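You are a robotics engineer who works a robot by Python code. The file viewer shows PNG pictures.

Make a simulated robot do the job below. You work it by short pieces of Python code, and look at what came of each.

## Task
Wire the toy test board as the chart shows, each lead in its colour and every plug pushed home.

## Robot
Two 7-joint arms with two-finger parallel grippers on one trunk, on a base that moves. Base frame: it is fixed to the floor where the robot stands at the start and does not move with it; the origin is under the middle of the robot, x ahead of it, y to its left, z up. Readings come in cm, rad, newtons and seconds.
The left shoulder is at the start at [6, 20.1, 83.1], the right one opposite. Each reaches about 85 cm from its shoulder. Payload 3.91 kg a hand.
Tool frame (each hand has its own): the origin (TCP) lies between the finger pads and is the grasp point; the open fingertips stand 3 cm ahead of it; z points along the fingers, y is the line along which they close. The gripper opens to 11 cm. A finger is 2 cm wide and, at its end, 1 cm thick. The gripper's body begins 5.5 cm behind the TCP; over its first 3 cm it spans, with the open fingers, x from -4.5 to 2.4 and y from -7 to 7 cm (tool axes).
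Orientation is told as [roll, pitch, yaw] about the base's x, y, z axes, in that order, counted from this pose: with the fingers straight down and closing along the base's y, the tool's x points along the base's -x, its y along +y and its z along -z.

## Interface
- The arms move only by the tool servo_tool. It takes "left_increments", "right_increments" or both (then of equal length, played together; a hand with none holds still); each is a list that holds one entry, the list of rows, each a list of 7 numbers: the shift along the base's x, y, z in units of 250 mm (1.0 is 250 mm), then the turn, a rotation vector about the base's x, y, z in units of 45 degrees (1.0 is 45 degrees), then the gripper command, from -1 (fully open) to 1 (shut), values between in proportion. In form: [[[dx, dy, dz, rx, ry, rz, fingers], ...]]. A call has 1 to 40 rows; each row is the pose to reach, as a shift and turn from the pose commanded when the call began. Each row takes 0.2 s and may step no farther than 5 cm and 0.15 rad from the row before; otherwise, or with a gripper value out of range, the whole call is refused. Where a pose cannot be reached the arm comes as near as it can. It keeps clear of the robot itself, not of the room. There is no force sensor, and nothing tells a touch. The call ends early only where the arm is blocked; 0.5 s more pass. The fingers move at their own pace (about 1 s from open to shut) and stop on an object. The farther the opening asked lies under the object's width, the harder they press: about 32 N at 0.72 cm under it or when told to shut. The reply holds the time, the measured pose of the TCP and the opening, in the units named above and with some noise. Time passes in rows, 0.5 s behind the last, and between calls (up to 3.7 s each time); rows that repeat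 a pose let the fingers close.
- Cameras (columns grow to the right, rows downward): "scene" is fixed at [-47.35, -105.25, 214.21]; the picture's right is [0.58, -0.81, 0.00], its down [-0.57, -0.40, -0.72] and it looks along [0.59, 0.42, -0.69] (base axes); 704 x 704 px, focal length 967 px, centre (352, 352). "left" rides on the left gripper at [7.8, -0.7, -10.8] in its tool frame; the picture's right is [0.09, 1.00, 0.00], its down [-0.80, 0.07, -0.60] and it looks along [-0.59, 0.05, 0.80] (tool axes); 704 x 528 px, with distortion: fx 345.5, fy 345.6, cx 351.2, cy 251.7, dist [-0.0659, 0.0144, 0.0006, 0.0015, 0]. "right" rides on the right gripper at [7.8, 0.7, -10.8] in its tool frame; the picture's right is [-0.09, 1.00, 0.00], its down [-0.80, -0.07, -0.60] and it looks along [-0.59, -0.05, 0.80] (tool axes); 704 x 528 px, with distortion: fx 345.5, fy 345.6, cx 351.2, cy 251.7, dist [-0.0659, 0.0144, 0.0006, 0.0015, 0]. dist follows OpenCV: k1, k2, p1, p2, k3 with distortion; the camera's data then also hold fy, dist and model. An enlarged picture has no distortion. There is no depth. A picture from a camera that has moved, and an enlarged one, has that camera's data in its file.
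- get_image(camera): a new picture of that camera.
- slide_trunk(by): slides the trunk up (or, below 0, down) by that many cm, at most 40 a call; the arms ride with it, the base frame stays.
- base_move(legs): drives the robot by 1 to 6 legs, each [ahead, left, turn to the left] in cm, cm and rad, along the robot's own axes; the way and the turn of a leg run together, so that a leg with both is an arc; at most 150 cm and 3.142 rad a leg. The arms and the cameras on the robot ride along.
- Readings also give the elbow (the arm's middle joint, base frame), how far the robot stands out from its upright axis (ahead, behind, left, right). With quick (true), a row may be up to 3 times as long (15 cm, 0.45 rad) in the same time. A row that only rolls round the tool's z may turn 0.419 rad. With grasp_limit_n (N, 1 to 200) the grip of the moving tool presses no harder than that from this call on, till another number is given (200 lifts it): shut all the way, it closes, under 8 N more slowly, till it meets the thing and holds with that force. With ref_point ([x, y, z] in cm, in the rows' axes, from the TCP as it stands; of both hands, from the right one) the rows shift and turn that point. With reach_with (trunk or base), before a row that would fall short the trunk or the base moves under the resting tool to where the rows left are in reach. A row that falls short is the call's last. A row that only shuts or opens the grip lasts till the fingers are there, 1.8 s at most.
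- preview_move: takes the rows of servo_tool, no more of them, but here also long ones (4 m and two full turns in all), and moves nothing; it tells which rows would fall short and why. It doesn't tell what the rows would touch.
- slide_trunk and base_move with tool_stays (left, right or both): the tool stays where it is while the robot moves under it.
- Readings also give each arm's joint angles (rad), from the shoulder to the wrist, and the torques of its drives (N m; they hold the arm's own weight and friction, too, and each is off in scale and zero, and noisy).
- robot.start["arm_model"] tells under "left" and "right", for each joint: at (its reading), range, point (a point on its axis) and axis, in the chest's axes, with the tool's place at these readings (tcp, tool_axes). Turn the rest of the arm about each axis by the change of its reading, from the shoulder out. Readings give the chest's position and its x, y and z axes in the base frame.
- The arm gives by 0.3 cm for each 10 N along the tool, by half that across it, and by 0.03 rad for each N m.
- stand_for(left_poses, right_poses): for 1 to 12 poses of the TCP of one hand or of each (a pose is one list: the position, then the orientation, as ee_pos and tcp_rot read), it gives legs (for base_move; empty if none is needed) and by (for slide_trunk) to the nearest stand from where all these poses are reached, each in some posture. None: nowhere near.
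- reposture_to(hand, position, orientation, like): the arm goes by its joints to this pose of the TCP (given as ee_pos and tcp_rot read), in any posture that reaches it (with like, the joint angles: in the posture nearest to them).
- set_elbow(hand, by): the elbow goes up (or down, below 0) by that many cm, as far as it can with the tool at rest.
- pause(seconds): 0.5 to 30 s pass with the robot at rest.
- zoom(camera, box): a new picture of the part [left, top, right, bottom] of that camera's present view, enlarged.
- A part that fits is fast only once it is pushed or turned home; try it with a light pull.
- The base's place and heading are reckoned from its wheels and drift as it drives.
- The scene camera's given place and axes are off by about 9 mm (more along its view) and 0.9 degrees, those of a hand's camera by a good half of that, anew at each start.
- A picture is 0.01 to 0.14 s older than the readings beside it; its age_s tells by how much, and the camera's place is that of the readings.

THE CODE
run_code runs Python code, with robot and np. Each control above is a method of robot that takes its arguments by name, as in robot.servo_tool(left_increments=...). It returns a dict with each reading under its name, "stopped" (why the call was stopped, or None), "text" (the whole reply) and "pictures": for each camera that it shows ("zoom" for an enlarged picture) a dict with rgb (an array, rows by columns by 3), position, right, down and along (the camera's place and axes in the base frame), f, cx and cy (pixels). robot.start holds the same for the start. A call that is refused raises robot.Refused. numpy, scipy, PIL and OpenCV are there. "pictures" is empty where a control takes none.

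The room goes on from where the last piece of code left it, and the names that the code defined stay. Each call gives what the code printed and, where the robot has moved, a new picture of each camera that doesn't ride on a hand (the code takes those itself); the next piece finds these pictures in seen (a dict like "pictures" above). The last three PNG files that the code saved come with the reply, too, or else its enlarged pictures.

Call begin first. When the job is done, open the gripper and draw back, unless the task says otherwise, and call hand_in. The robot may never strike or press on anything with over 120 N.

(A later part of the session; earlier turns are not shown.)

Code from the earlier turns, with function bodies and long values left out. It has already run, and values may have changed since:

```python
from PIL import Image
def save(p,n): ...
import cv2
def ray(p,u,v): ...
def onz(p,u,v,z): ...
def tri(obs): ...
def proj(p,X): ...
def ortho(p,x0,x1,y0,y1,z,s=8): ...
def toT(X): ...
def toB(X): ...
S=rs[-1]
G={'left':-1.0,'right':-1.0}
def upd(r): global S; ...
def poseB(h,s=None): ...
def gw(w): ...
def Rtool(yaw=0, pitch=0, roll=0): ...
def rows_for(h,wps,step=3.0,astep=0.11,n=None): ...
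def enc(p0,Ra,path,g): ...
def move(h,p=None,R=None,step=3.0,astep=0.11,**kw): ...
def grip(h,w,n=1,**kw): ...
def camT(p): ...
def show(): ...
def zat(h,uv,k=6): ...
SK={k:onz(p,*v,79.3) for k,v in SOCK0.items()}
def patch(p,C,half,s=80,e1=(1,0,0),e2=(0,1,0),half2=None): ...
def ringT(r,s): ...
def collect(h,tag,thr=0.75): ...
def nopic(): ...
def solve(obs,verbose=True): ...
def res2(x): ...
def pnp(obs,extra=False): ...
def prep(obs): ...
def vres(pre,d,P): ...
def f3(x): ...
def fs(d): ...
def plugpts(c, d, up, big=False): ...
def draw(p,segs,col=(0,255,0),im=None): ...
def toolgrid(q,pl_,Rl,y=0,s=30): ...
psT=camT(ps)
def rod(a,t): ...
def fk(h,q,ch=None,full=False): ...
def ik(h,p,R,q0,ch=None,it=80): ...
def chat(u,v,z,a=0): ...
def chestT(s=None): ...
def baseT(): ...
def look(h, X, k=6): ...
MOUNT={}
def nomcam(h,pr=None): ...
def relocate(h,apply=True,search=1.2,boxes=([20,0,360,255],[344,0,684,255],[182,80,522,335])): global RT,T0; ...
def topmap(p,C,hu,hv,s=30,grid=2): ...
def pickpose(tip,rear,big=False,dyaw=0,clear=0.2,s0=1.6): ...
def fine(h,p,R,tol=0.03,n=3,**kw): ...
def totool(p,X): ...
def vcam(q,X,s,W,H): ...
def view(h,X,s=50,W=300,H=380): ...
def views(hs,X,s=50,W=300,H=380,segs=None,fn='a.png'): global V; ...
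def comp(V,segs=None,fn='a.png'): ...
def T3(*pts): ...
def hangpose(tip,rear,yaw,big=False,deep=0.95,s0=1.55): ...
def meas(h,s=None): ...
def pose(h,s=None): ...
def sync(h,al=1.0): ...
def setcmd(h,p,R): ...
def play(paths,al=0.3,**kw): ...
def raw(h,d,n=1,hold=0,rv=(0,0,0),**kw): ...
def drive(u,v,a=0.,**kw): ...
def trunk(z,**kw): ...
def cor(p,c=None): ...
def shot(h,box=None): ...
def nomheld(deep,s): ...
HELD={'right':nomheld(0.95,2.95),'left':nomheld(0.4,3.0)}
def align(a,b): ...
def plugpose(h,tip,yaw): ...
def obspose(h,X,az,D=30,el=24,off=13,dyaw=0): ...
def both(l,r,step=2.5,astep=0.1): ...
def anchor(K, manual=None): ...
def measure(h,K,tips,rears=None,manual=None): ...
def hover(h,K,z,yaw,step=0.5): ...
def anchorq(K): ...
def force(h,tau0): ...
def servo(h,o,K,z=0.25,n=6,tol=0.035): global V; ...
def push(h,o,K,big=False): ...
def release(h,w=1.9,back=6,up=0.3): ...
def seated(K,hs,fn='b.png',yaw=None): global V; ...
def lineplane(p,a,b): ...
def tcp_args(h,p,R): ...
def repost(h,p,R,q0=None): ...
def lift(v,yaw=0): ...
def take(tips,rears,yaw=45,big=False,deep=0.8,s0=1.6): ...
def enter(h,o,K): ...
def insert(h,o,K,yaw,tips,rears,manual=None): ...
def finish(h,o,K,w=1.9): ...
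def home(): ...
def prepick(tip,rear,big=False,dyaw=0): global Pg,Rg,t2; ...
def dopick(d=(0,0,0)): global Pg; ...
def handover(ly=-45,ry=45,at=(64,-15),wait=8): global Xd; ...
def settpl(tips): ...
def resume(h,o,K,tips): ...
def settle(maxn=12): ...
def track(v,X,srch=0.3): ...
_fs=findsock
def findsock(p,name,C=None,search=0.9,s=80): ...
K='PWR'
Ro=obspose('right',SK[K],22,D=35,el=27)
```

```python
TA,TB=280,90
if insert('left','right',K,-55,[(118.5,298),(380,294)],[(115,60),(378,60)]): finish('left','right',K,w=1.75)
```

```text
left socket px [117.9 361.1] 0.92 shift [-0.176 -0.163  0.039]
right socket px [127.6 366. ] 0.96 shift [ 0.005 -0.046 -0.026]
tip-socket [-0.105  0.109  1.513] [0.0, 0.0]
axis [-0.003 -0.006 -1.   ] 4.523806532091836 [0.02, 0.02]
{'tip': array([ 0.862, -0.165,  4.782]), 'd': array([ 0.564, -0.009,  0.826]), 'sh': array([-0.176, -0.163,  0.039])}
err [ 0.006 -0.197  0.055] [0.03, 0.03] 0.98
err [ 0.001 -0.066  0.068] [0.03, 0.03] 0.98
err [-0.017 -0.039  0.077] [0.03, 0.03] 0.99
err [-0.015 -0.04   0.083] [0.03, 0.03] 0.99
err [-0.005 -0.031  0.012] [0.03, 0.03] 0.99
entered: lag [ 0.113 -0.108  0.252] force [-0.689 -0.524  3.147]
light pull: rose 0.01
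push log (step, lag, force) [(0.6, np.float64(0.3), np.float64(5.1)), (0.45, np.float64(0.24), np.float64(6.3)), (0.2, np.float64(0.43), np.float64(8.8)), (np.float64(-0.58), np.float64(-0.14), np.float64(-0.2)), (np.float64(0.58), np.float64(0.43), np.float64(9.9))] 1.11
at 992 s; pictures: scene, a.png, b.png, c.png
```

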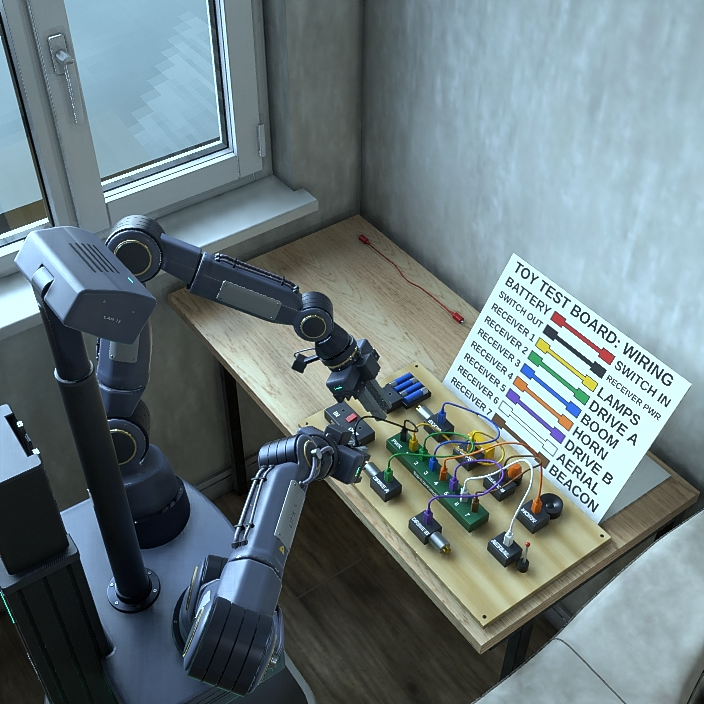

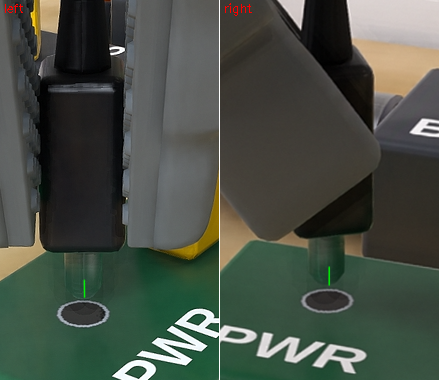

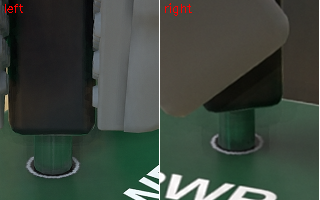

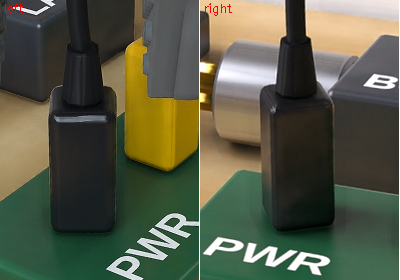

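```python
K='OUT'
Lo=obspose('left',SK[K],-40,D=32,el=25);print(Lo[0])
p,R=pose('left');move('left',p+[-4,7,4],R);grip('left',4.5);move('left',*Lo)
wps=[plugpose('right',SK[K]+[-3,-4,9],45),plugpose('right',SK[K]+[-1,-1.5,3.5],52),plugpose('right',SK[K]+[0,-0.1,1.6],52)]
path=rows_for('right',wps,step=1.2)
r=robot.preview_move(right_increments=[enc(*pose('right'),path,G['right'])]);print(r['text'][:500])
if 'every row' in r['text']:
    play({'right':path});upd(robot.pause(seconds=1));show()
    views(['right','left'],SK[K]+[0,0,3],55,300,440);
```

```text
[48.647 -6.215 92.992]
every row is in reach
left [48.645 -6.273 93.03 ] z [ 0.604 -0.508 -0.614] x [-0.471  0.394 -0.789] open 4.49 q [-0.272, -0.415, 0.044, 2.37, 0.18, 0.475, -0.632] elb [  8.434  15.973 113.79 ]
right [ 59.418 -18.265  85.736] z [ 0.342  0.438 -0.832] x [-0.511 -0.656 -0.555] open 1.08 q [-0.845, 0.346, -0.435, 1.948, 0.215, 0.515, -0.684] elb [ 29.229 -41.193 118.94 ]
base [ 15.743 -18.021  -0.001] chest z 85.95 t 1000.5
at 1001 s; pictures: scene, a.png
```

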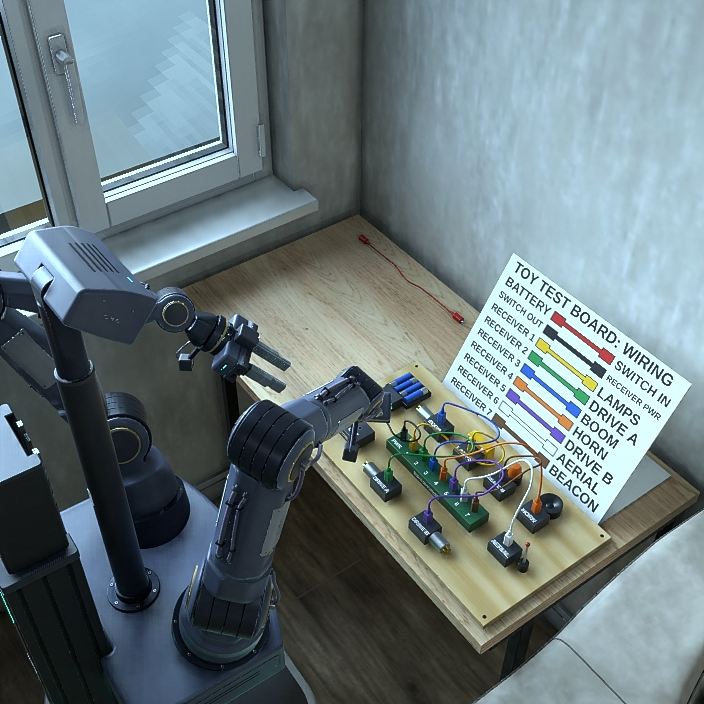

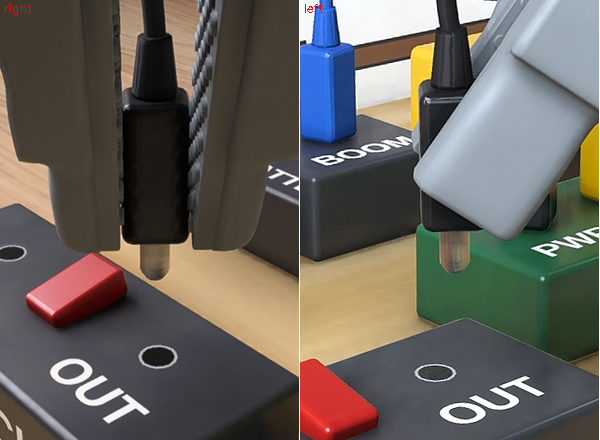

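```python
if insert('right','left',K,52,[(154.5,278),(455,272)],[(155,37),(451,30)]):
    finish('right','left',K,w=1.7);home();show()
    save(shot('scene',[340,210,500,370]),'a.png')
```

```text
right socket px [157.6 356.2] 0.89 shift [-0.1    0.115  0.032]
left socket px [134.8 372.3] 0.9 shift [-0.167 -0.232  0.038]
tip-socket [-0.292 -0.25   2.049] [0.0, 0.0]
axis [-0.01  -0.011 -1.   ] 4.509281098353557 [0.03, 0.03]
{'tip': array([ 1.197, -0.004,  4.263]), 'd': array([0.568, 0.002, 0.823]), 'sh': array([-0.1  ,  0.115,  0.032])}
err [-0.028  0.096 -0.066] [0.05, 0.05] 0.99
err [ 0.044 -0.009 -0.095] [0.06, 0.06] 0.99
err [-0.018  0.004 -0.023] [0.05, 0.05] 0.99
entered: lag [-0.026 -0.105  0.247] force [-0.395  0.732  3.034]
light pull: rose 0.02
push log (step, lag, force) [(0.6, np.float64(0.17), np.float64(3.3)), (0.45, np.float64(0.34), np.float64(4.6)), (0.2, np.float64(0.53), np.float64(7.0)), (0.2, np.float64(0.73), np.float64(8.9)), (np.float64(-0.88), np.float64(-0.13), np.float64(-2.9)), (np.float64(0.88), np.float64(0.73), np.float64(8.7))] 1.08
ik [-0.047  0.221  0.209  1.529 -0.386  1.495  0.298] 0.0 [ 29.047 -49.178 130.858]
left [ 58.749   1.919 107.931] z [-0.002  0.    -1.   ] x [-1.     0.001  0.002] open 4.49 q [0.052, 0.243, 0.394, 1.543, -0.421, 1.506, 0.391] elb [ 29.506  13.622 130.66 ]
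right [ 58.811 -40.034 107.846] z [-0.001 -0.001 -1.   ] x [-1.    -0.001  0.001] open 1.65 q [-0.089, 0.215, 0.155, 1.536, -0.374, 1.487, 0.286] elb [ 28.914 -49.133 131.16 ]
base [ 15.743 -18.021  -0.001] chest z 99.88 t 1022.7
at 1023 s; pictures: scene, b.png, c.png, a.png
```

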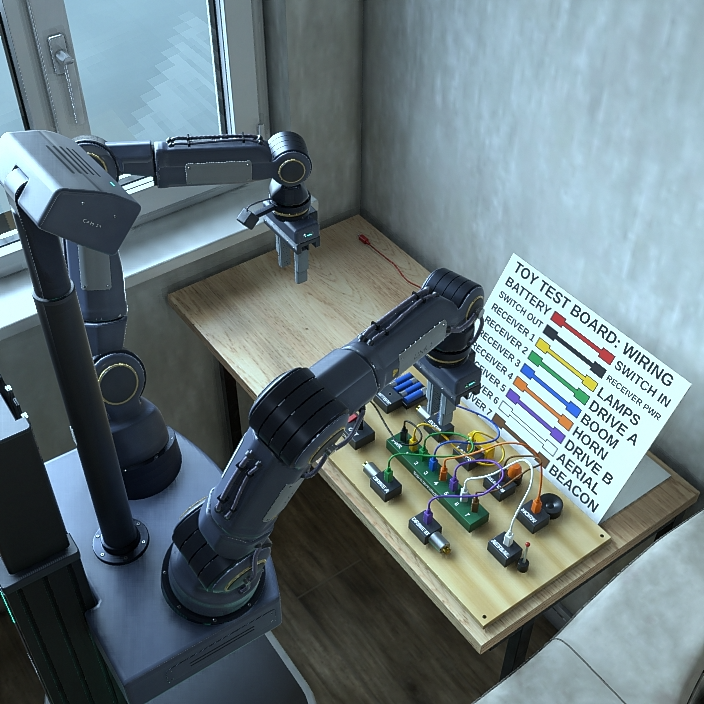

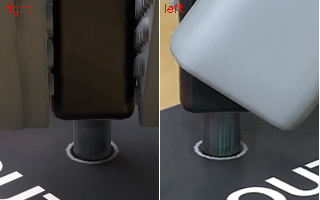

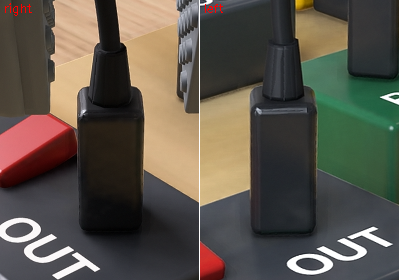

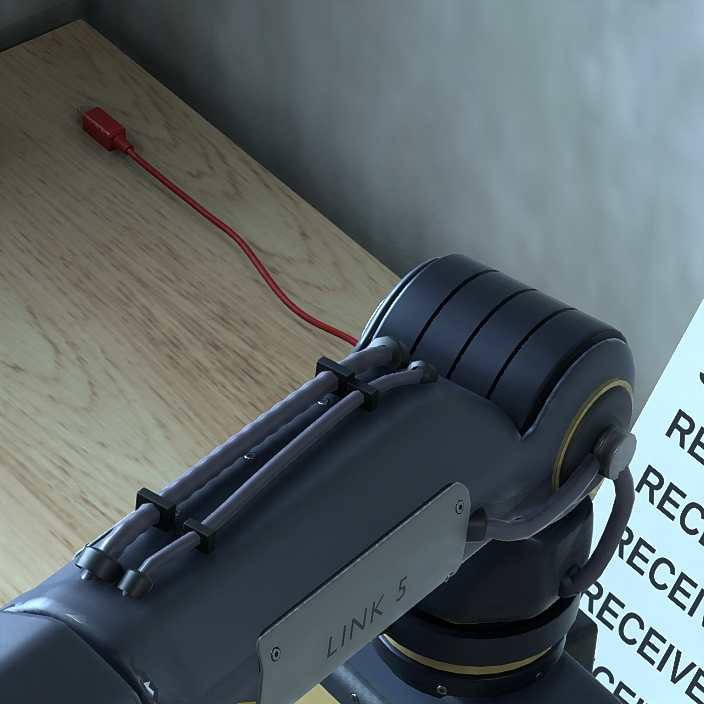

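```python
drive(23,-8);show()
move('right',[62,-24,108],Rtool(0,0));upd(robot.pause(seconds=0.5));relocate('right')
move('right',[62,-32,108],Rtool(0,0))
grip('left',9)
move('left',[86,6,94],Rtool(0,15));upd(robot.pause(seconds=0.5));show()
w1=shot('left');save(w1,'b.png')
t2=look('left',[97,0,76.5],2.5);Image.fromarray(topmap(t2,[97,1,76.5],7,8,35,1)).save('a.png')
move('left',[80,18,96],Rtool(35,30));upd(robot.pause(seconds=0.5));w2=shot('left');save(w2,'c.png')
```

```text
left [ 65.849  11.757 107.838] z [-0.002  0.003 -1.   ] x [-1.     0.005  0.002] open 4.49 q [0.051, 0.243, 0.394, 1.545, -0.424, 1.506, 0.394] elb [ 37.114  23.649 130.65 ]
right [ 65.812 -30.064 107.756] z [-0.003 -0.    -1.   ] x [-1.    -0.001  0.003] open 1.65 q [-0.091, 0.216, 0.152, 1.536, -0.372, 1.487, 0.286] elb [ 35.956 -39.127 131.18 ]
base [22.802 -7.945 -0.003] chest z 100.08 t 1024.3
reloc right 3 [-0.058 -0.034  0.007 -0.002] 0.001
left [86.021  6.024 94.034] z [ 0.258  0.001 -0.966] x [-0.966  0.001 -0.258] open 9.0 q [-0.052, 0.806, 0.272, 1.196, -0.686, 1.066, 0.49] elb [ 53.114  19.176 122.37 ]
right [ 61.995 -31.969 108.066] z [-0.001  0.001 -1.   ] x [-1.    -0.001  0.001] open 1.65 q [-0.077, 0.086, 0.129, 1.662, -0.354, 1.477, 0.248] elb [ 31.43  -39.643 131.39 ]
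base [22.846 -8.003 -0.001] chest z 100.05 t 1031.4
at 1034 s; pictures: scene, b.png, a.png, c.png
```

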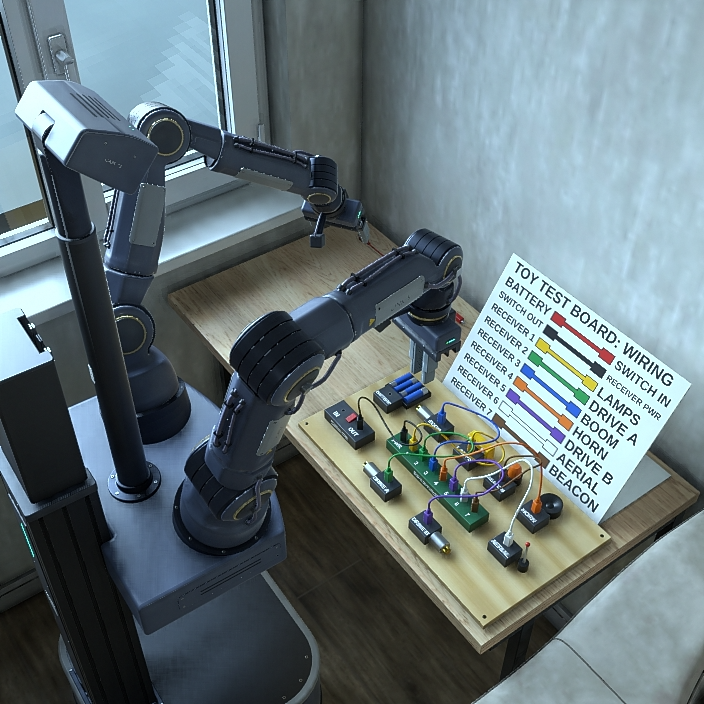

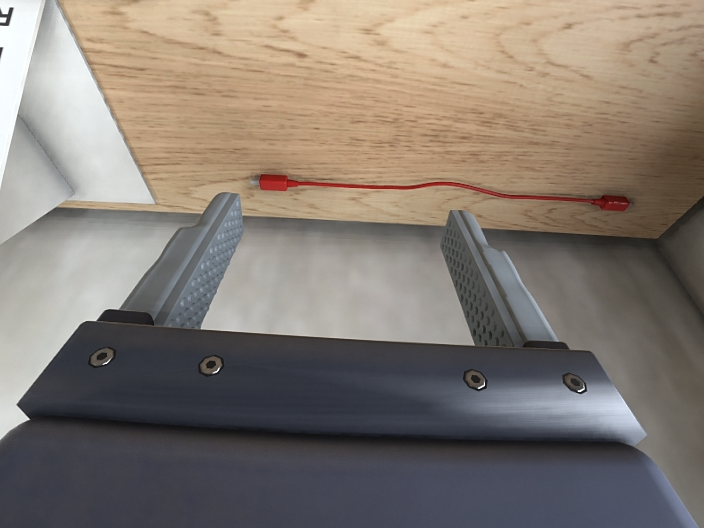

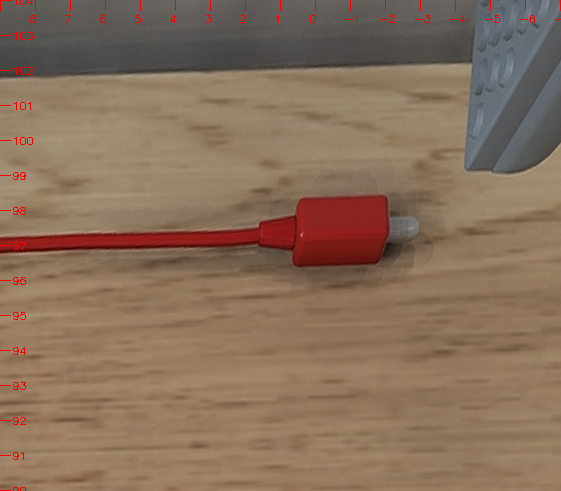

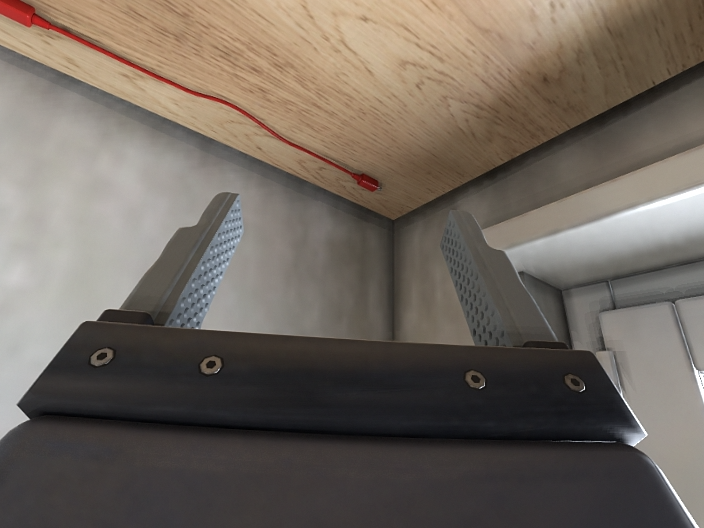

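```python
def vplane(p,u,v):
    o,d=ray(p,u,v);n=np.array([-d[1],d[0]]);return n,n@o[:2]
L_=[vplane(w1,700,280),vplane(w2,394,300),vplane(cor(psT),362.5,150)]
print('wall corner',np.linalg.lstsq(np.array([l[0]/np.linalg.norm(l[0]) for l in L_]),np.array([l[1]/np.linalg.norm(l[0]) for l in L_]),rcond=None)[0])
Pg,Rg=pickpose([97.5,-2.95],[97.3,1.6],big=True,dyaw=30,clear=0.15,s0=1.45);print(Pg)
for c in[(2.4,5.5,-5.6),(2.4,-5.5,-5.6),(-2.4,-5.5,-5.6),(1,-3.4,-5),(1,-2.9,3),(8.7,0,-11),(0,0,-20.5)]: print(c,Pg+Rg@np.array(c))
wps=[(np.array([80,10,96.]),Rtool(75,10)),(np.array([86,5,92.]),Rtool(122,-25)),(Pg+[-4,0,7],Rg),(Pg+[0,0,2],Rg),(Pg,Rg)]
q=S['left_joint angles']
for p_,R_ in rows_for('left',wps): q,e,el=ik('left',p_,R_,q)
print(q,e,el)
path=rows_for('left',wps,step=4,astep=0.14);print(len(path))
print(robot.preview_move(left_increments=[enc(*pose('left'),path,G['left'])])['text']);nopic()
```

```text
wall corner [99.906 40.787]
[96.356  1.123 78.557]
(2.4, 5.5, -5.6) [89.944  0.95  83.678]
(2.4, -5.5, -5.6) [99.22   6.863 83.678]
(-2.4, -5.5, -5.6) [97.777  9.126 79.698]
(1, -3.4, -5) [97.295  5.975 82.182]
(1, -2.9, 3) [100.439   0.113  77.708]
(8.7, 0, -11) [94.069  4.711 91.92 ]
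(0, 0, -20.5) [87.22  15.454 90.02 ]
[0.315 1.346 0.513 0.864 0.19  0.61  1.626] 0.0 [ 60.466  24.189 103.492]
21
every row is in reach
at 1034 s; pictures: scene, none.png
```

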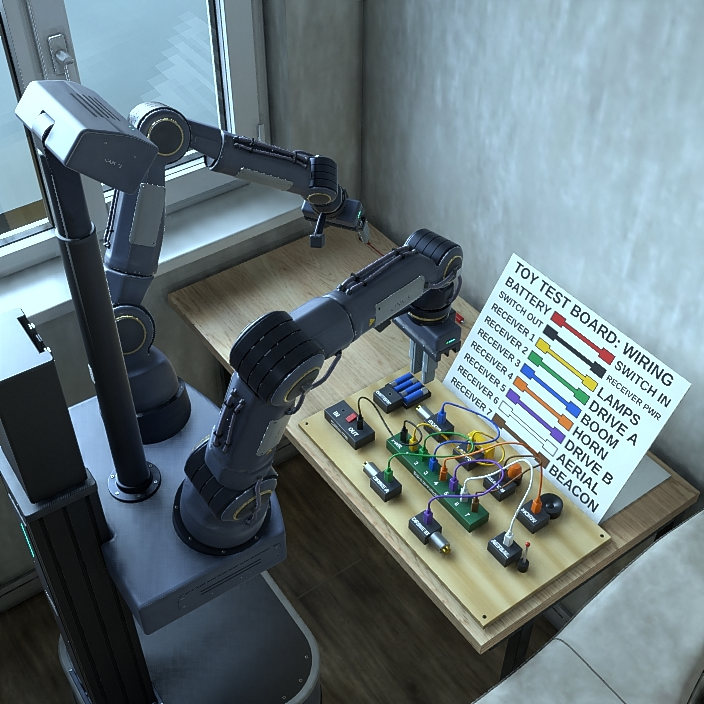

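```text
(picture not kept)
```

```python
grip('left',3.6)
play({'left':rows_for('left',wps[:3],step=2.5,astep=0.1)});move('left',Pg+[0,0,1.8],Rg,step=1.0);show()
C=[97.4,-0.7,76.5];t2=look('left',C,3.5);im=topmap(t2,C,4,4,40,1)
for X in([97.5,-2.95],[97.3,1.6]): cv2.drawMarker(im,(int((C[1]+4-X[1])*40),int((C[0]+4-X[0])*40)),(0,255,0),cv2.MARKER_CROSS,9,1)
Image.fromarray(im).save('a.png')
```

```text
left [96.389  1.127 80.37 ] z [ 0.445 -0.7   -0.559] x [ 0.301 -0.471  0.829] open 3.61 q [0.309, 1.309, 0.522, 0.885, 0.178, 0.616, 1.66] elb [ 59.935  24.116 105.05 ]
right [ 61.995 -31.969 108.066] z [-0.001  0.001 -1.   ] x [-1.    -0.001  0.001] open 1.65 q [-0.077, 0.086, 0.129, 1.663, -0.354, 1.475, 0.248] elb [ 31.551 -39.387 131.69 ]
base [22.846 -8.003 -0.001] chest z 100.1 t 1042.2
at 1042 s; pictures: scene, a.png
```

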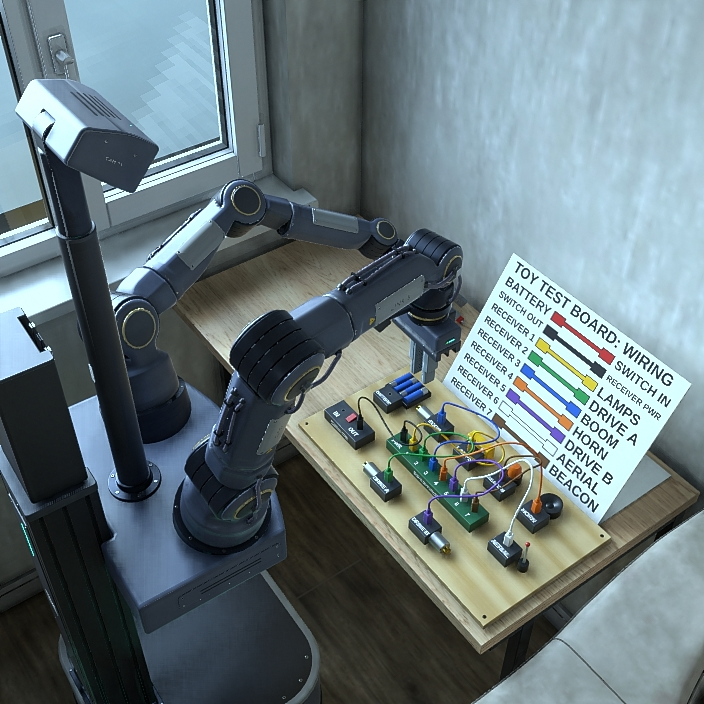

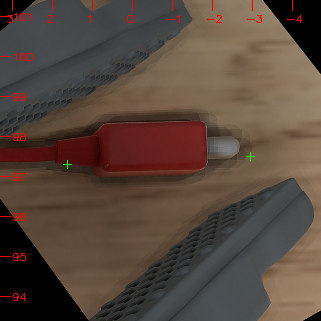

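```python
Pg=Pg+[0.25,0.25,-0.03]
move('left',Pg+[0,0,0.5],Rg,step=0.6);t0_=np.array(S['left_joint torques']);print(raw('left',[0,0,-0.5],n=3),force('left',t0_))
print(grip('left',2.2));print(grip('left',0,grasp_limit_n=8));upd(robot.pause(seconds=0.5))
print(grip('left',0,grasp_limit_n=200,n=3))
move('left',Pg+[-1,0,1.5],Rg,step=0.7)
p,R=pose('left');im=look('left',p+R@np.array([0,0,3]),5);Image.fromarray(im['rgb'][::2,::2]).save('a.png')
```

```text
[-0.095 -0.058 -0.02 ] [-0.052  0.037  0.118]
2.22
1.13
1.09
at 1049 s; pictures: scene, a.png
```

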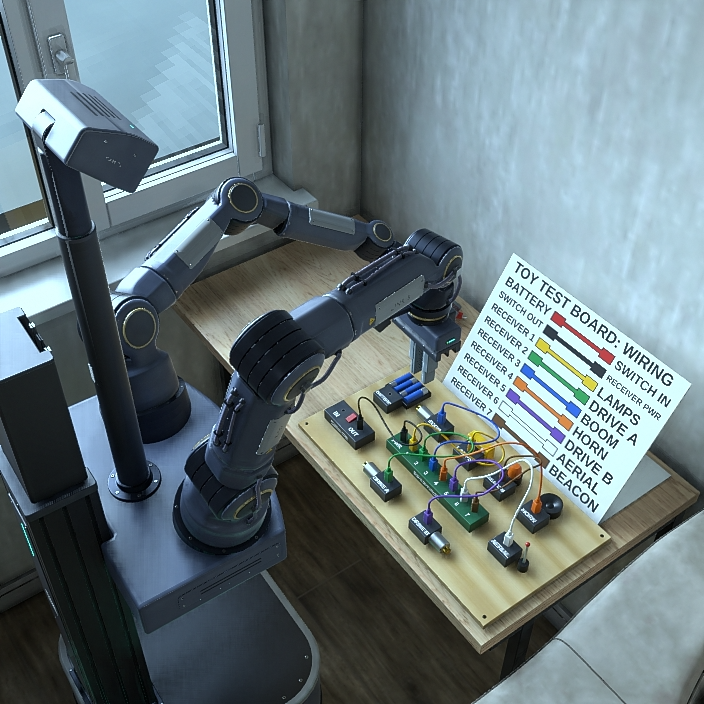

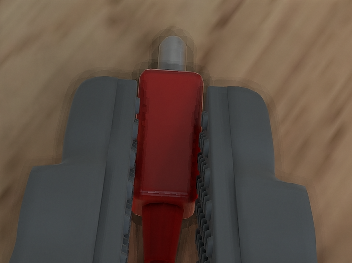

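```python
wps=[(np.array([88,6,90.]),Rtool(120,-40)),(np.array([80,10,103.]),Rtool(110,-15)),(np.array([74,11,113.]),Rtool(90,0)),(np.array([68,10,120.]),Rtool(60,10))]
path=rows_for('left',wps,step=1.6,astep=0.08);print(robot.preview_move(left_increments=[enc(*pose('left'),path[:40],G['left'])])['text'])
play({'left':path});move('left',[66,8,120],Rtool(0,10),step=1,astep=0.06)
drive(15,-9);upd(robot.pause(seconds=1));show()
grip('right',9);move('right',[60,-18,107],Rtool(0,0));upd(robot.pause(seconds=0.5));relocate('right')
k1=shot('right',[220,40,560,295]);save(k1,'b.png')
save(shot('scene',[300,350,440,490]),'a.png')
```

```text
every row is in reach
left [ 58.102   6.809 119.992] z [ 0.174  0.    -0.985] x [-0.985 -0.    -0.174] open 1.09 q [-0.204, 0.209, 0.368, 1.262, -0.468, 1.703, 0.48] elb [ 27.729  20.971 131.44 ]
right [ 54.139 -32.753 108.069] z [-0.003  0.002 -1.   ] x [-1.    -0.001  0.003] open 1.65 q [-0.077, 0.089, 0.129, 1.66, -0.354, 1.477, 0.248] elb [ 23.749 -40.418 131.54 ]
base [15.115 -9.168 -0.006] chest z 100.02 t 1063.4
reloc right 4 [-0.071 -0.05  -0.098 -0.001] 0.002
at 1070 s; pictures: scene, b.png, a.png
```

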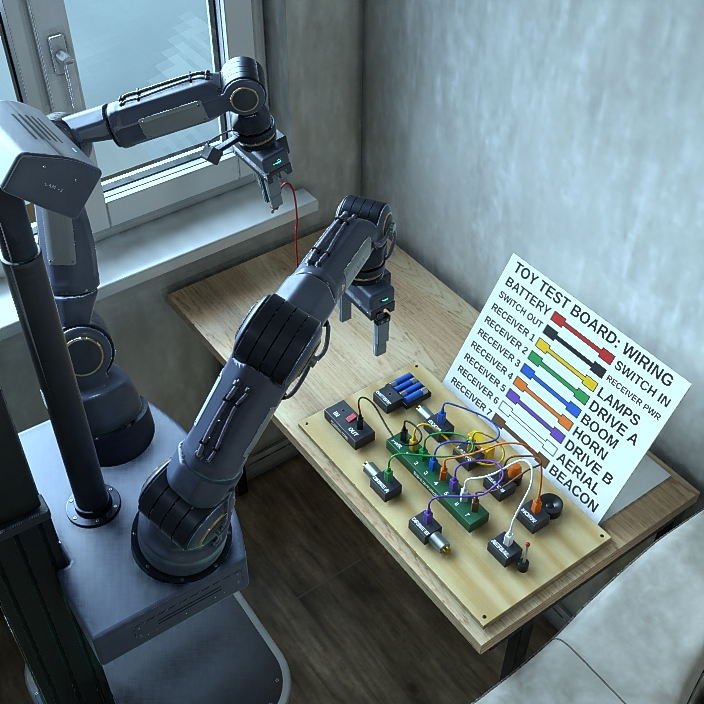

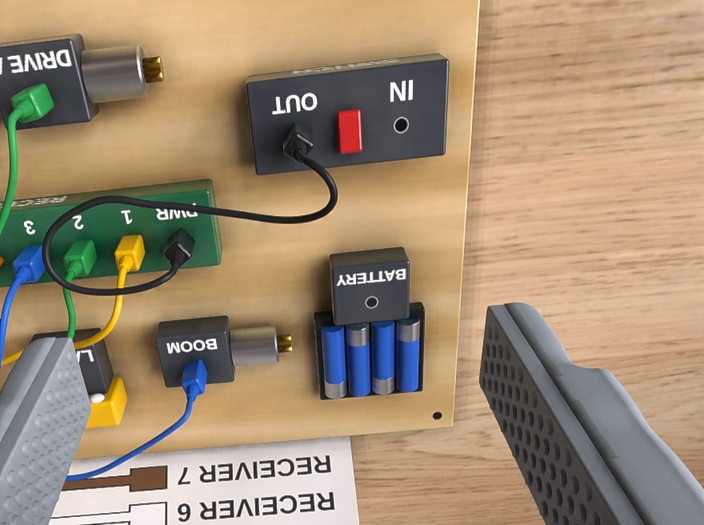

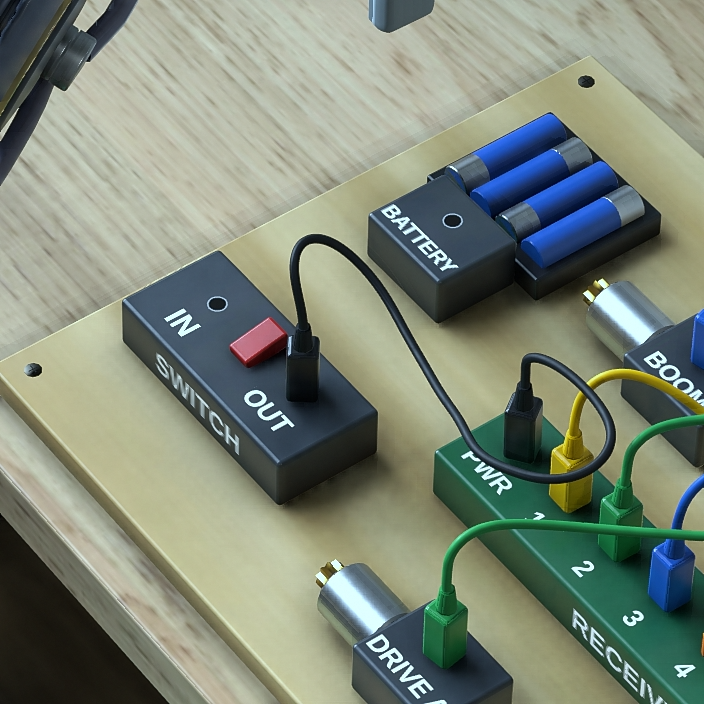

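```python
move('right',[56,-20,104],Rtool(10,10))
handover(at=(62,-2),wait=8);settle();show()
```

```text
settled after 1
left [ 57.945   2.147 119.997] z [ 0.122 -0.122 -0.985] x [-0.697  0.696 -0.172] open 1.09 q [-0.182, 0.274, 0.478, 1.223, -0.386, 1.703, -0.202] elb [ 30.     20.674 130.89 ]
right [55.414 -8.549 92.304] z [ 0.396  0.395 -0.829] x [-0.586 -0.586 -0.559] open 4.55 q [-0.443, 0.412, 0.096, 2.176, -0.829, 0.223, 0.445] elb [ 32.909 -34.521 131.37 ]
base [15.172 -9.195 -0.004] chest z 99.96 t 1095.9
at 1096 s; pictures: scene, a.png
```

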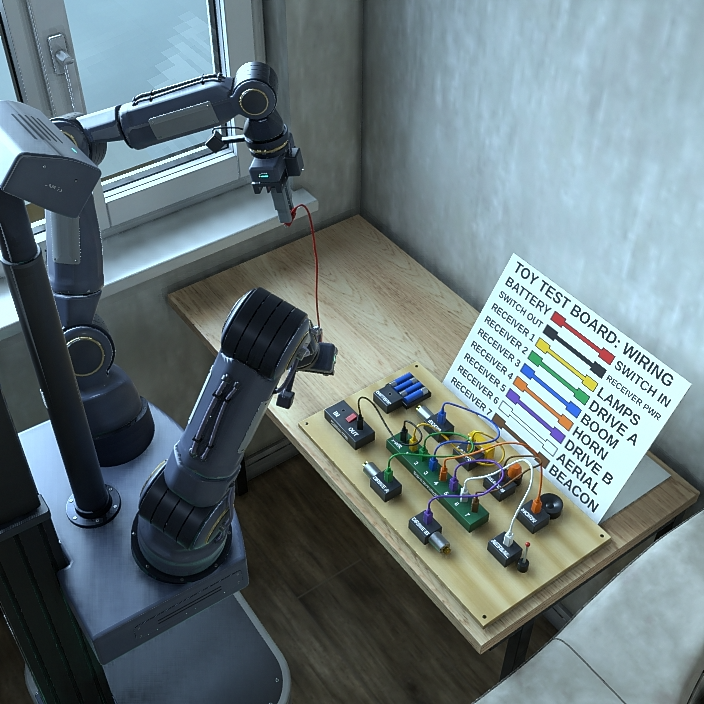

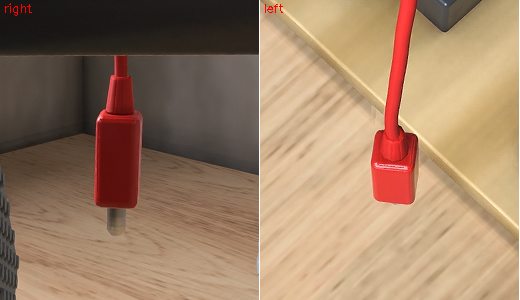

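```python
take([(116,237),(393,201)],[(121,77),(394,131)],big=True,s0=1.75)
HELD['left']=dict(tip=np.array([1.2,-0.165,5.22])-0.4*np.array([0.568,0,0.823]),d=np.array([0.575,-0.002,0.818]))
K='BATTERY'
Ro=obspose('right',SK[K],2,D=33,el=26);print(Ro[0])
both(([65,4,104],Rtool(-70,34)),(Ro[0]+[0,1,3],Rtool(20,45)))
trunk(86,tool_stays='both')
both(plugpose('left',SK[K]+[0,7,10],-80),Ro,step=2)
move('left',*plugpose('left',SK[K]+[0,2,3.5],-80),step=1.5)
move('left',*plugpose('left',SK[K]+[0,0.1,1.5],-80),step=0.6);upd(robot.pause(seconds=1));show()
views(['left','right'],SK[K]+[0,0,3],55,260,440);
```

```text
hanging [61.597 -1.73  87.922] [0.08, 0.08] [0.02, 0.02] 4.65 [-0.029  0.035 -0.999]
opening 1.08
[ 53.745 -13.915  93.525]
left [ 70.013 -10.768  85.573] z [ 0.101 -0.566 -0.818] x [-0.141  0.806 -0.575] open 1.09 q [-0.012, 0.733, 0.496, 1.372, -0.159, 0.911, -0.967] elb [ 43.299  19.504 110.27 ]
right [ 53.753 -13.904  93.52 ] z [ 0.777  0.026 -0.63 ] x [-0.629 -0.024 -0.777] open 1.08 q [-1.721, 0.119, -0.867, 2.182, -1.169, 0.794, 1.501] elb [ 20.507 -36.982 118.94 ]
base [15.172 -9.195 -0.004] chest z 86.23 t 1111.5
at 1112 s; pictures: scene, a.png
```

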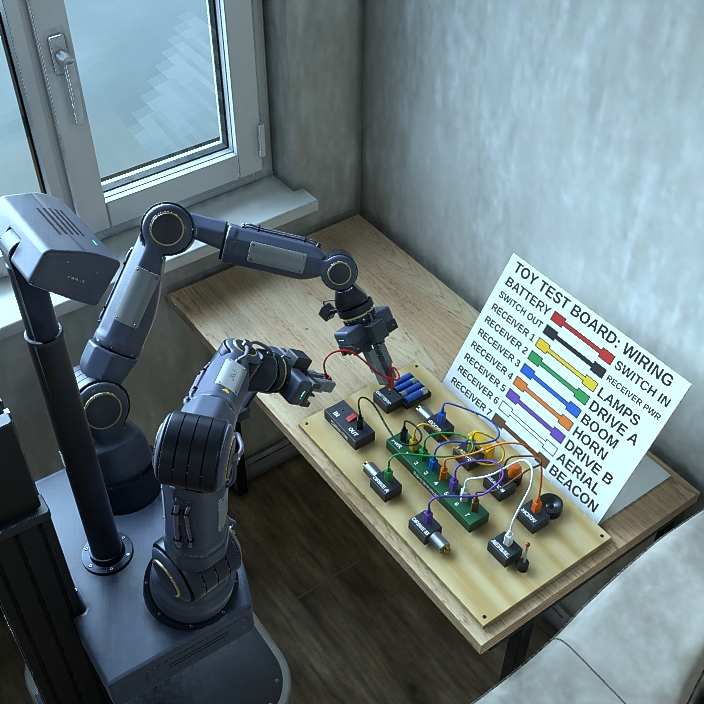

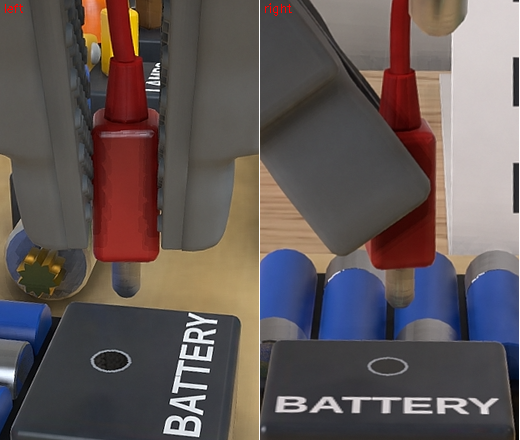

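```python
if insert('left','right',K,-80,[(126,296),(399.5,307)],[(125,60),(399,73)]):
    finish('left','right',K,w=1.9)
    K='IN'
    Lo=obspose('left',SK[K],-102,D=35,el=25);print(Lo[0])
    p,R=pose('left');move('left',p+[0,9,3],R);grip('left',4.5)
    path=rows_for('left',[Lo]);print(robot.preview_move(left_increments=[enc(*pose('left'),path,G['left'])])['text'])
    wps=[plugpose('right',SK[K]+[-4,1,9],-15),plugpose('right',SK[K]+[-1.5,1,4],-35),plugpose('right',SK[K]+[0,0.1,1.6],-35)]
    pathr=rows_for('right',wps,step=1.2)
    print(robot.preview_move(right_increments=[enc(*pose('right'),pathr,G['right'])])['text'][:600])
```

```text
left socket px [110.5 360.3] 0.86 shift [-0.369 -0.102  0.026]
right socket px [127.4 365.8] 0.96 shift [-0.023 -0.05  -0.05 ]
tip-socket [-0.267 -0.236  1.339] [0.01, 0.01]
axis [ 0.002 -0.001 -1.   ] 4.538333222127309 [0.08, 0.08]
{'tip': array([ 0.87 , -0.157,  5.196]), 'd': array([ 0.574, -0.   ,  0.819]), 'sh': array([-0.369, -0.102,  0.026])}
err [-0.032 -0.082 -0.087] [0.02, 0.02] 0.99
err [-0.057 -0.012  0.049] [0.02, 0.02] 0.99
err [-0.008 -0.024  0.067] [0.02, 0.02] 0.99
entered: lag [0.08  0.072 0.317] force [ 0.444 -0.053  1.58 ]
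light pull: rose 0.0
push log (step, lag, force) [(0.6, np.float64(0.18), np.float64(6.8)), (0.45, np.float64(0.23), np.float64(6.0)), (0.2, np.float64(0.43), np.float64(10.4)), (np.float64(-0.58), np.float64(-0.15), np.float64(-0.5)), (np.float64(0.58), np.float64(0.42), np.float64(10.9))] 1.09
[64.719  6.642 94.26 ]
every row is in reach
every row is in reach
at 1126 s; pictures: scene, a.png, b.png, c.png
```

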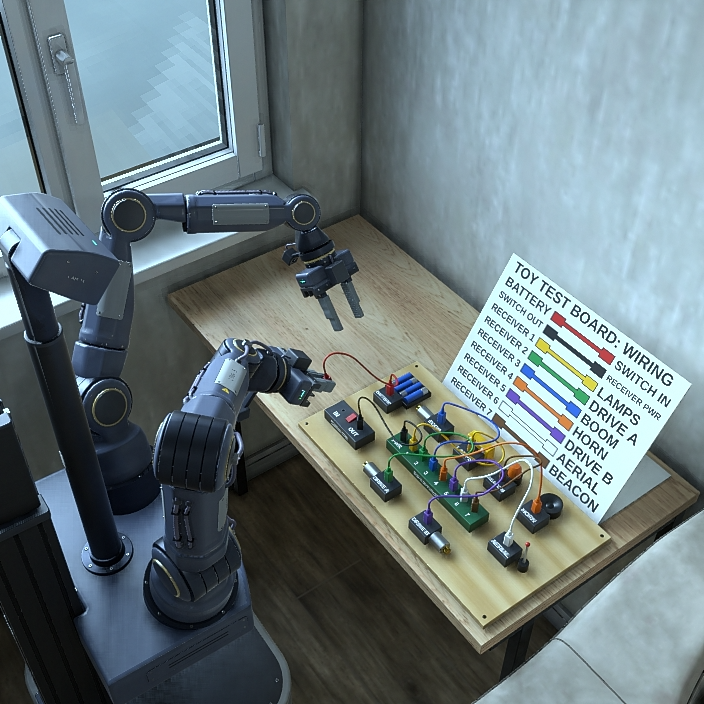

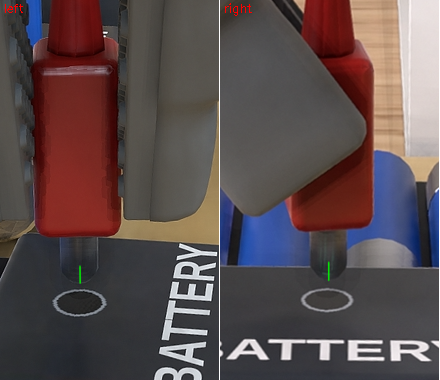

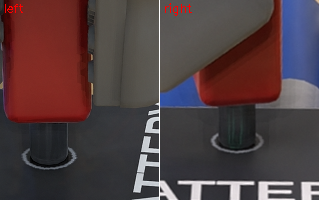

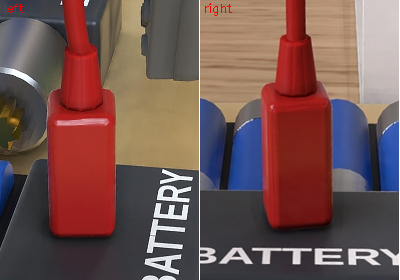

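```python
move('left',*Lo);play({'right':rows_for('right',wps,step=1.2)});upd(robot.pause(seconds=1));show()
views(['right','left'],SK[K]+[0,0,3],55,300,440);
```

```text
left [64.757  6.639 94.272] z [-0.163 -0.77  -0.616] x [ 0.128  0.603 -0.788] open 4.49 q [0.513, 0.583, 0.73, 1.274, 0.183, 1.504, -1.618] elb [ 37.192  29.344 109.47 ]
right [ 58.888 -10.325  85.711] z [ 0.453 -0.319 -0.833] x [-0.683  0.477 -0.554] open 1.08 q [-1.374, 0.717, -0.796, 1.756, -0.431, 0.932, 1.497] elb [ 25.098 -17.375 117.42 ]
base [15.172 -9.195 -0.004] chest z 85.9 t 1132.4
at 1132 s; pictures: scene, a.png
```

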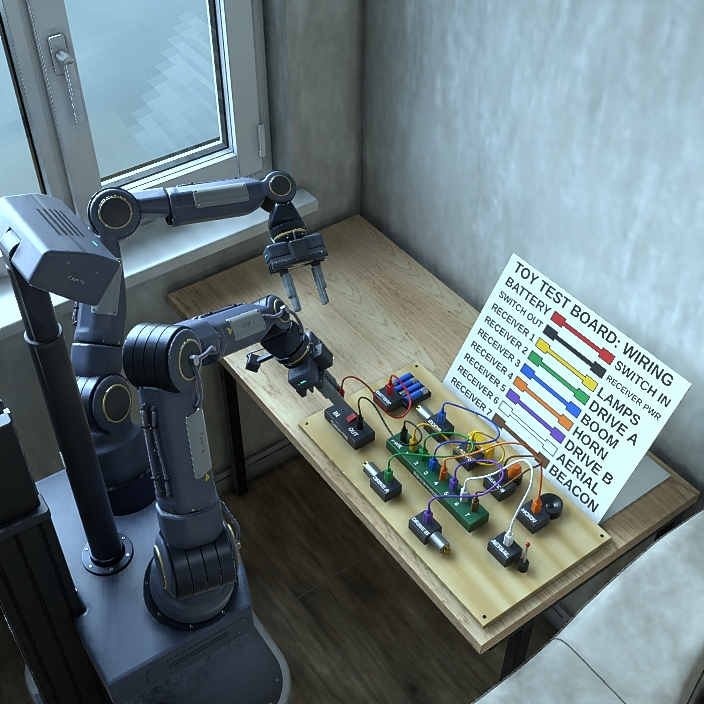

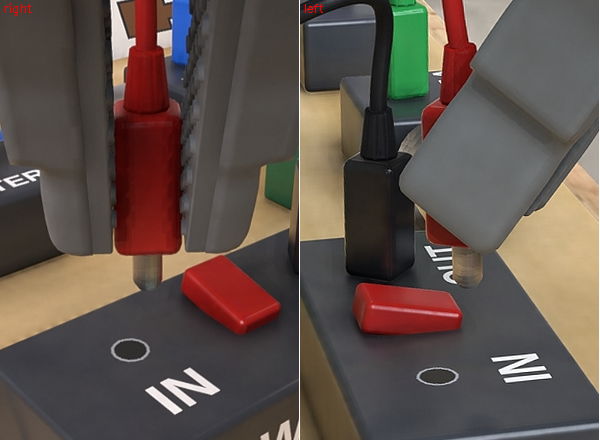

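```python
if insert('right','left',K,-35,[(147.5,288),(468,286)],[(146,50),(460,45)]):
    finish('right','left',K,w=1.6)
```

```text
right socket px [129.9 349.4] 0.94 shift [-0.278 -0.288 -0.081]
left socket px [137.2 375.8] 0.91 shift [-0.245  0.003  0.098]
tip-socket [-0.593  0.004  1.753] [0.02, 0.02]
axis [-0.029  0.019 -0.999] 4.511870252990588 [0.08, 0.08]
{'tip': array([ 1.262, -0.008,  4.408]), 'd': array([0.583, 0.001, 0.813]), 'sh': array([-0.278, -0.288, -0.081])}
err [ 0.173  0.034 -0.075] [0.06, 0.06] 0.95
err [ 0.017  0.02  -0.037] [0.06, 0.06] 0.95
entered: lag [-0.222 -0.24   0.013] force [ 1.72  -1.402  2.274]
light pull: rose 0.02
push log (step, lag, force) [(0.6, np.float64(0.43), np.float64(5.0)), (0.45, np.float64(0.34), np.float64(4.3)), (0.2, np.float64(0.53), np.float64(10.8)), (np.float64(-0.68), np.float64(-0.13), np.float64(-4.7)), (np.float64(0.68), np.float64(0.54), np.float64(8.2))] 1.08
at 1144 s; pictures: scene, a.png, b.png, c.png
```

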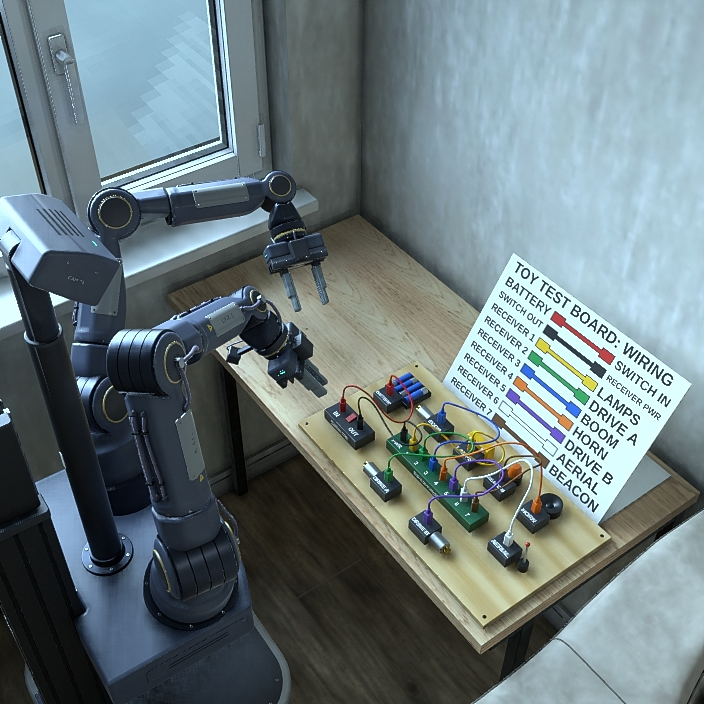

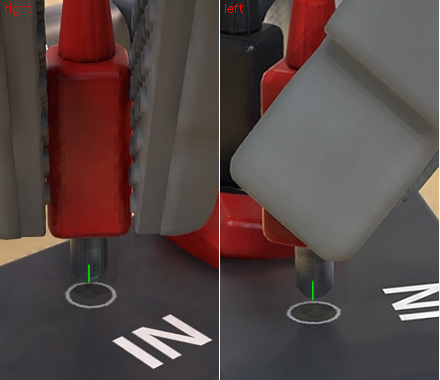

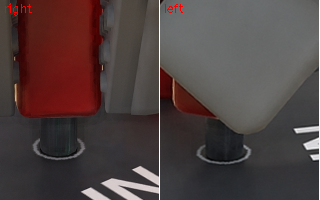

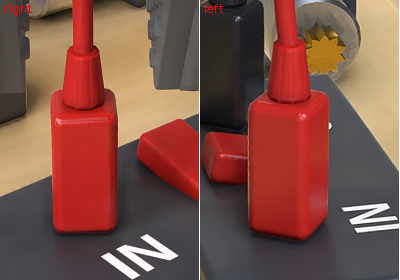

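```python
home();grip('left',11);grip('right',11);drive(0,-18);trunk(88)
b=baseT();move('left',[38,8,98],Rtool(0,0))
def lowcam(v,z=84,u=34,yaw=0,pitch=68):
    R=Rtool(yaw,pitch);move('right',np.array([u,v,z])-R@MOUNT['right']['t'],R);upd(robot.pause(seconds=0.5))
def tiles(ks):
    out=[]
    for k in ks:
        v=view('right',SK[k]+[0,0,1.2],55,130,200);im=np.ascontiguousarray(v['rgb']);cv2.putText(im,k,(2,196),0,0.45,(255,255,0),1);out.append(im)
    return np.hstack(out)
lowcam(-20,92);lowcam(-20);r1=tiles(['BATTERY','IN','OUT','PWR','R1','BOOM'])
lowcam(-35);r2=tiles(['R2','R3','R4','R5','R6','R7'])
lowcam(-50,85);r3=tiles(['DRIVEA','DRIVEB','AERIAL','HORN','BEACON','LAMPS'])
Image.fromarray(np.vstack([r1,r2,r3])).save('a.png');show()
```

```text
ik [-0.039  0.215  0.208  1.544 -0.383  1.484  0.294] 0.0 [ 28.419 -40.287 131.313]
left [37.95   7.985 97.94 ] z [-0.002 -0.    -1.   ] x [-1.     0.001  0.002] open 11.01 q [0.241, 0.031, 0.414, 1.649, -0.358, 1.532, 0.201] elb [  6.848  14.213 119.76 ]
right [ 46.778 -50.45   88.43 ] z [ 0.927  0.    -0.376] x [-0.376 -0.    -0.927] open 11.0 q [1.78, 0.408, 1.611, 2.32, -2.838, 0.405, 2.093] elb [  2.946 -60.829 112.83 ]
base [ -0.232 -17.621  -0.   ] chest z 88.04 t 1173.0
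at 1173 s; pictures: scene, a.png
```

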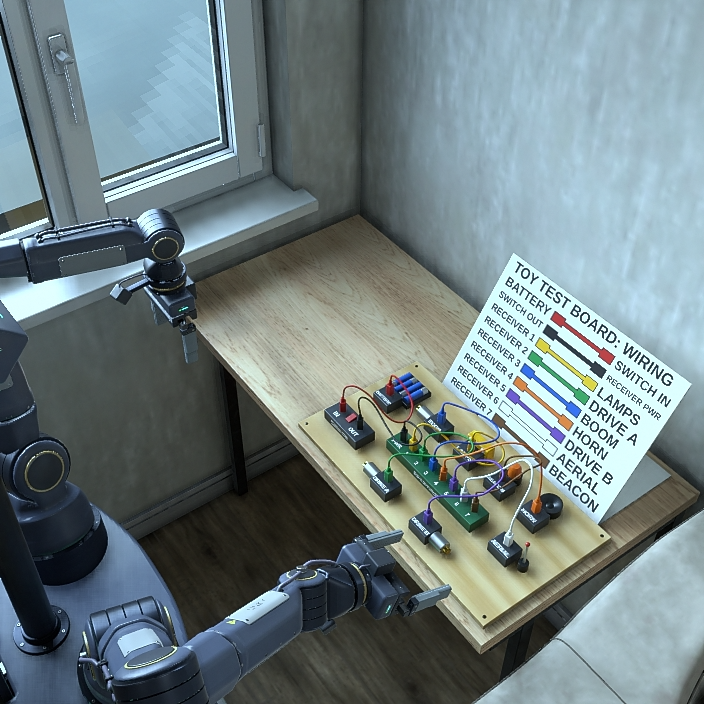

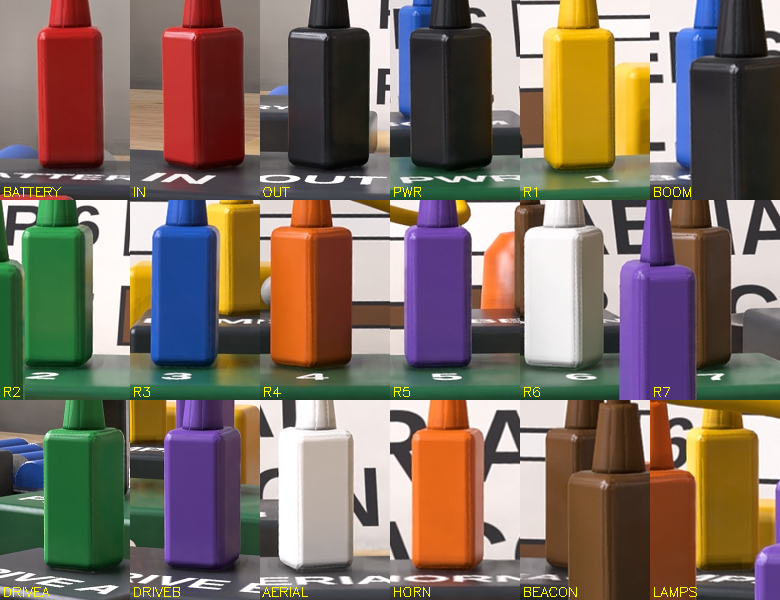

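```python
p,R=pose('right');move('right',p+[-4,0,8],R);upd(robot.base_move(legs=[[-8,0,0]]))
for h in G: sync(h)
upd(robot.pause(seconds=3));show()
save(shot('scene',[310,350,580,620]),'a.png')
z=robot.zoom(camera='scene',box=[280,370,360,450]);save(z['pictures']['zoom'],'b.png')
```

```text
left [30.139  7.936 97.94 ] z [-0.001  0.003 -1.   ] x [-1.     0.001  0.001] open 11.01 q [0.241, 0.03, 0.414, 1.649, -0.358, 1.532, 0.199] elb [ -0.95   14.107 119.51 ]
right [ 35.324 -50.346  96.348] z [ 0.925 -0.001 -0.379] x [-0.379 -0.    -0.925] open 11.0 q [2.251, 0.536, 2.292, 2.293, -1.817, 0.372, 1.159] elb [-12.925 -60.545 110.81 ]
base [ -7.932 -17.703   0.001] chest z 87.98 t 1179.0
at 1179 s; pictures: scene, a.png, b.png
```

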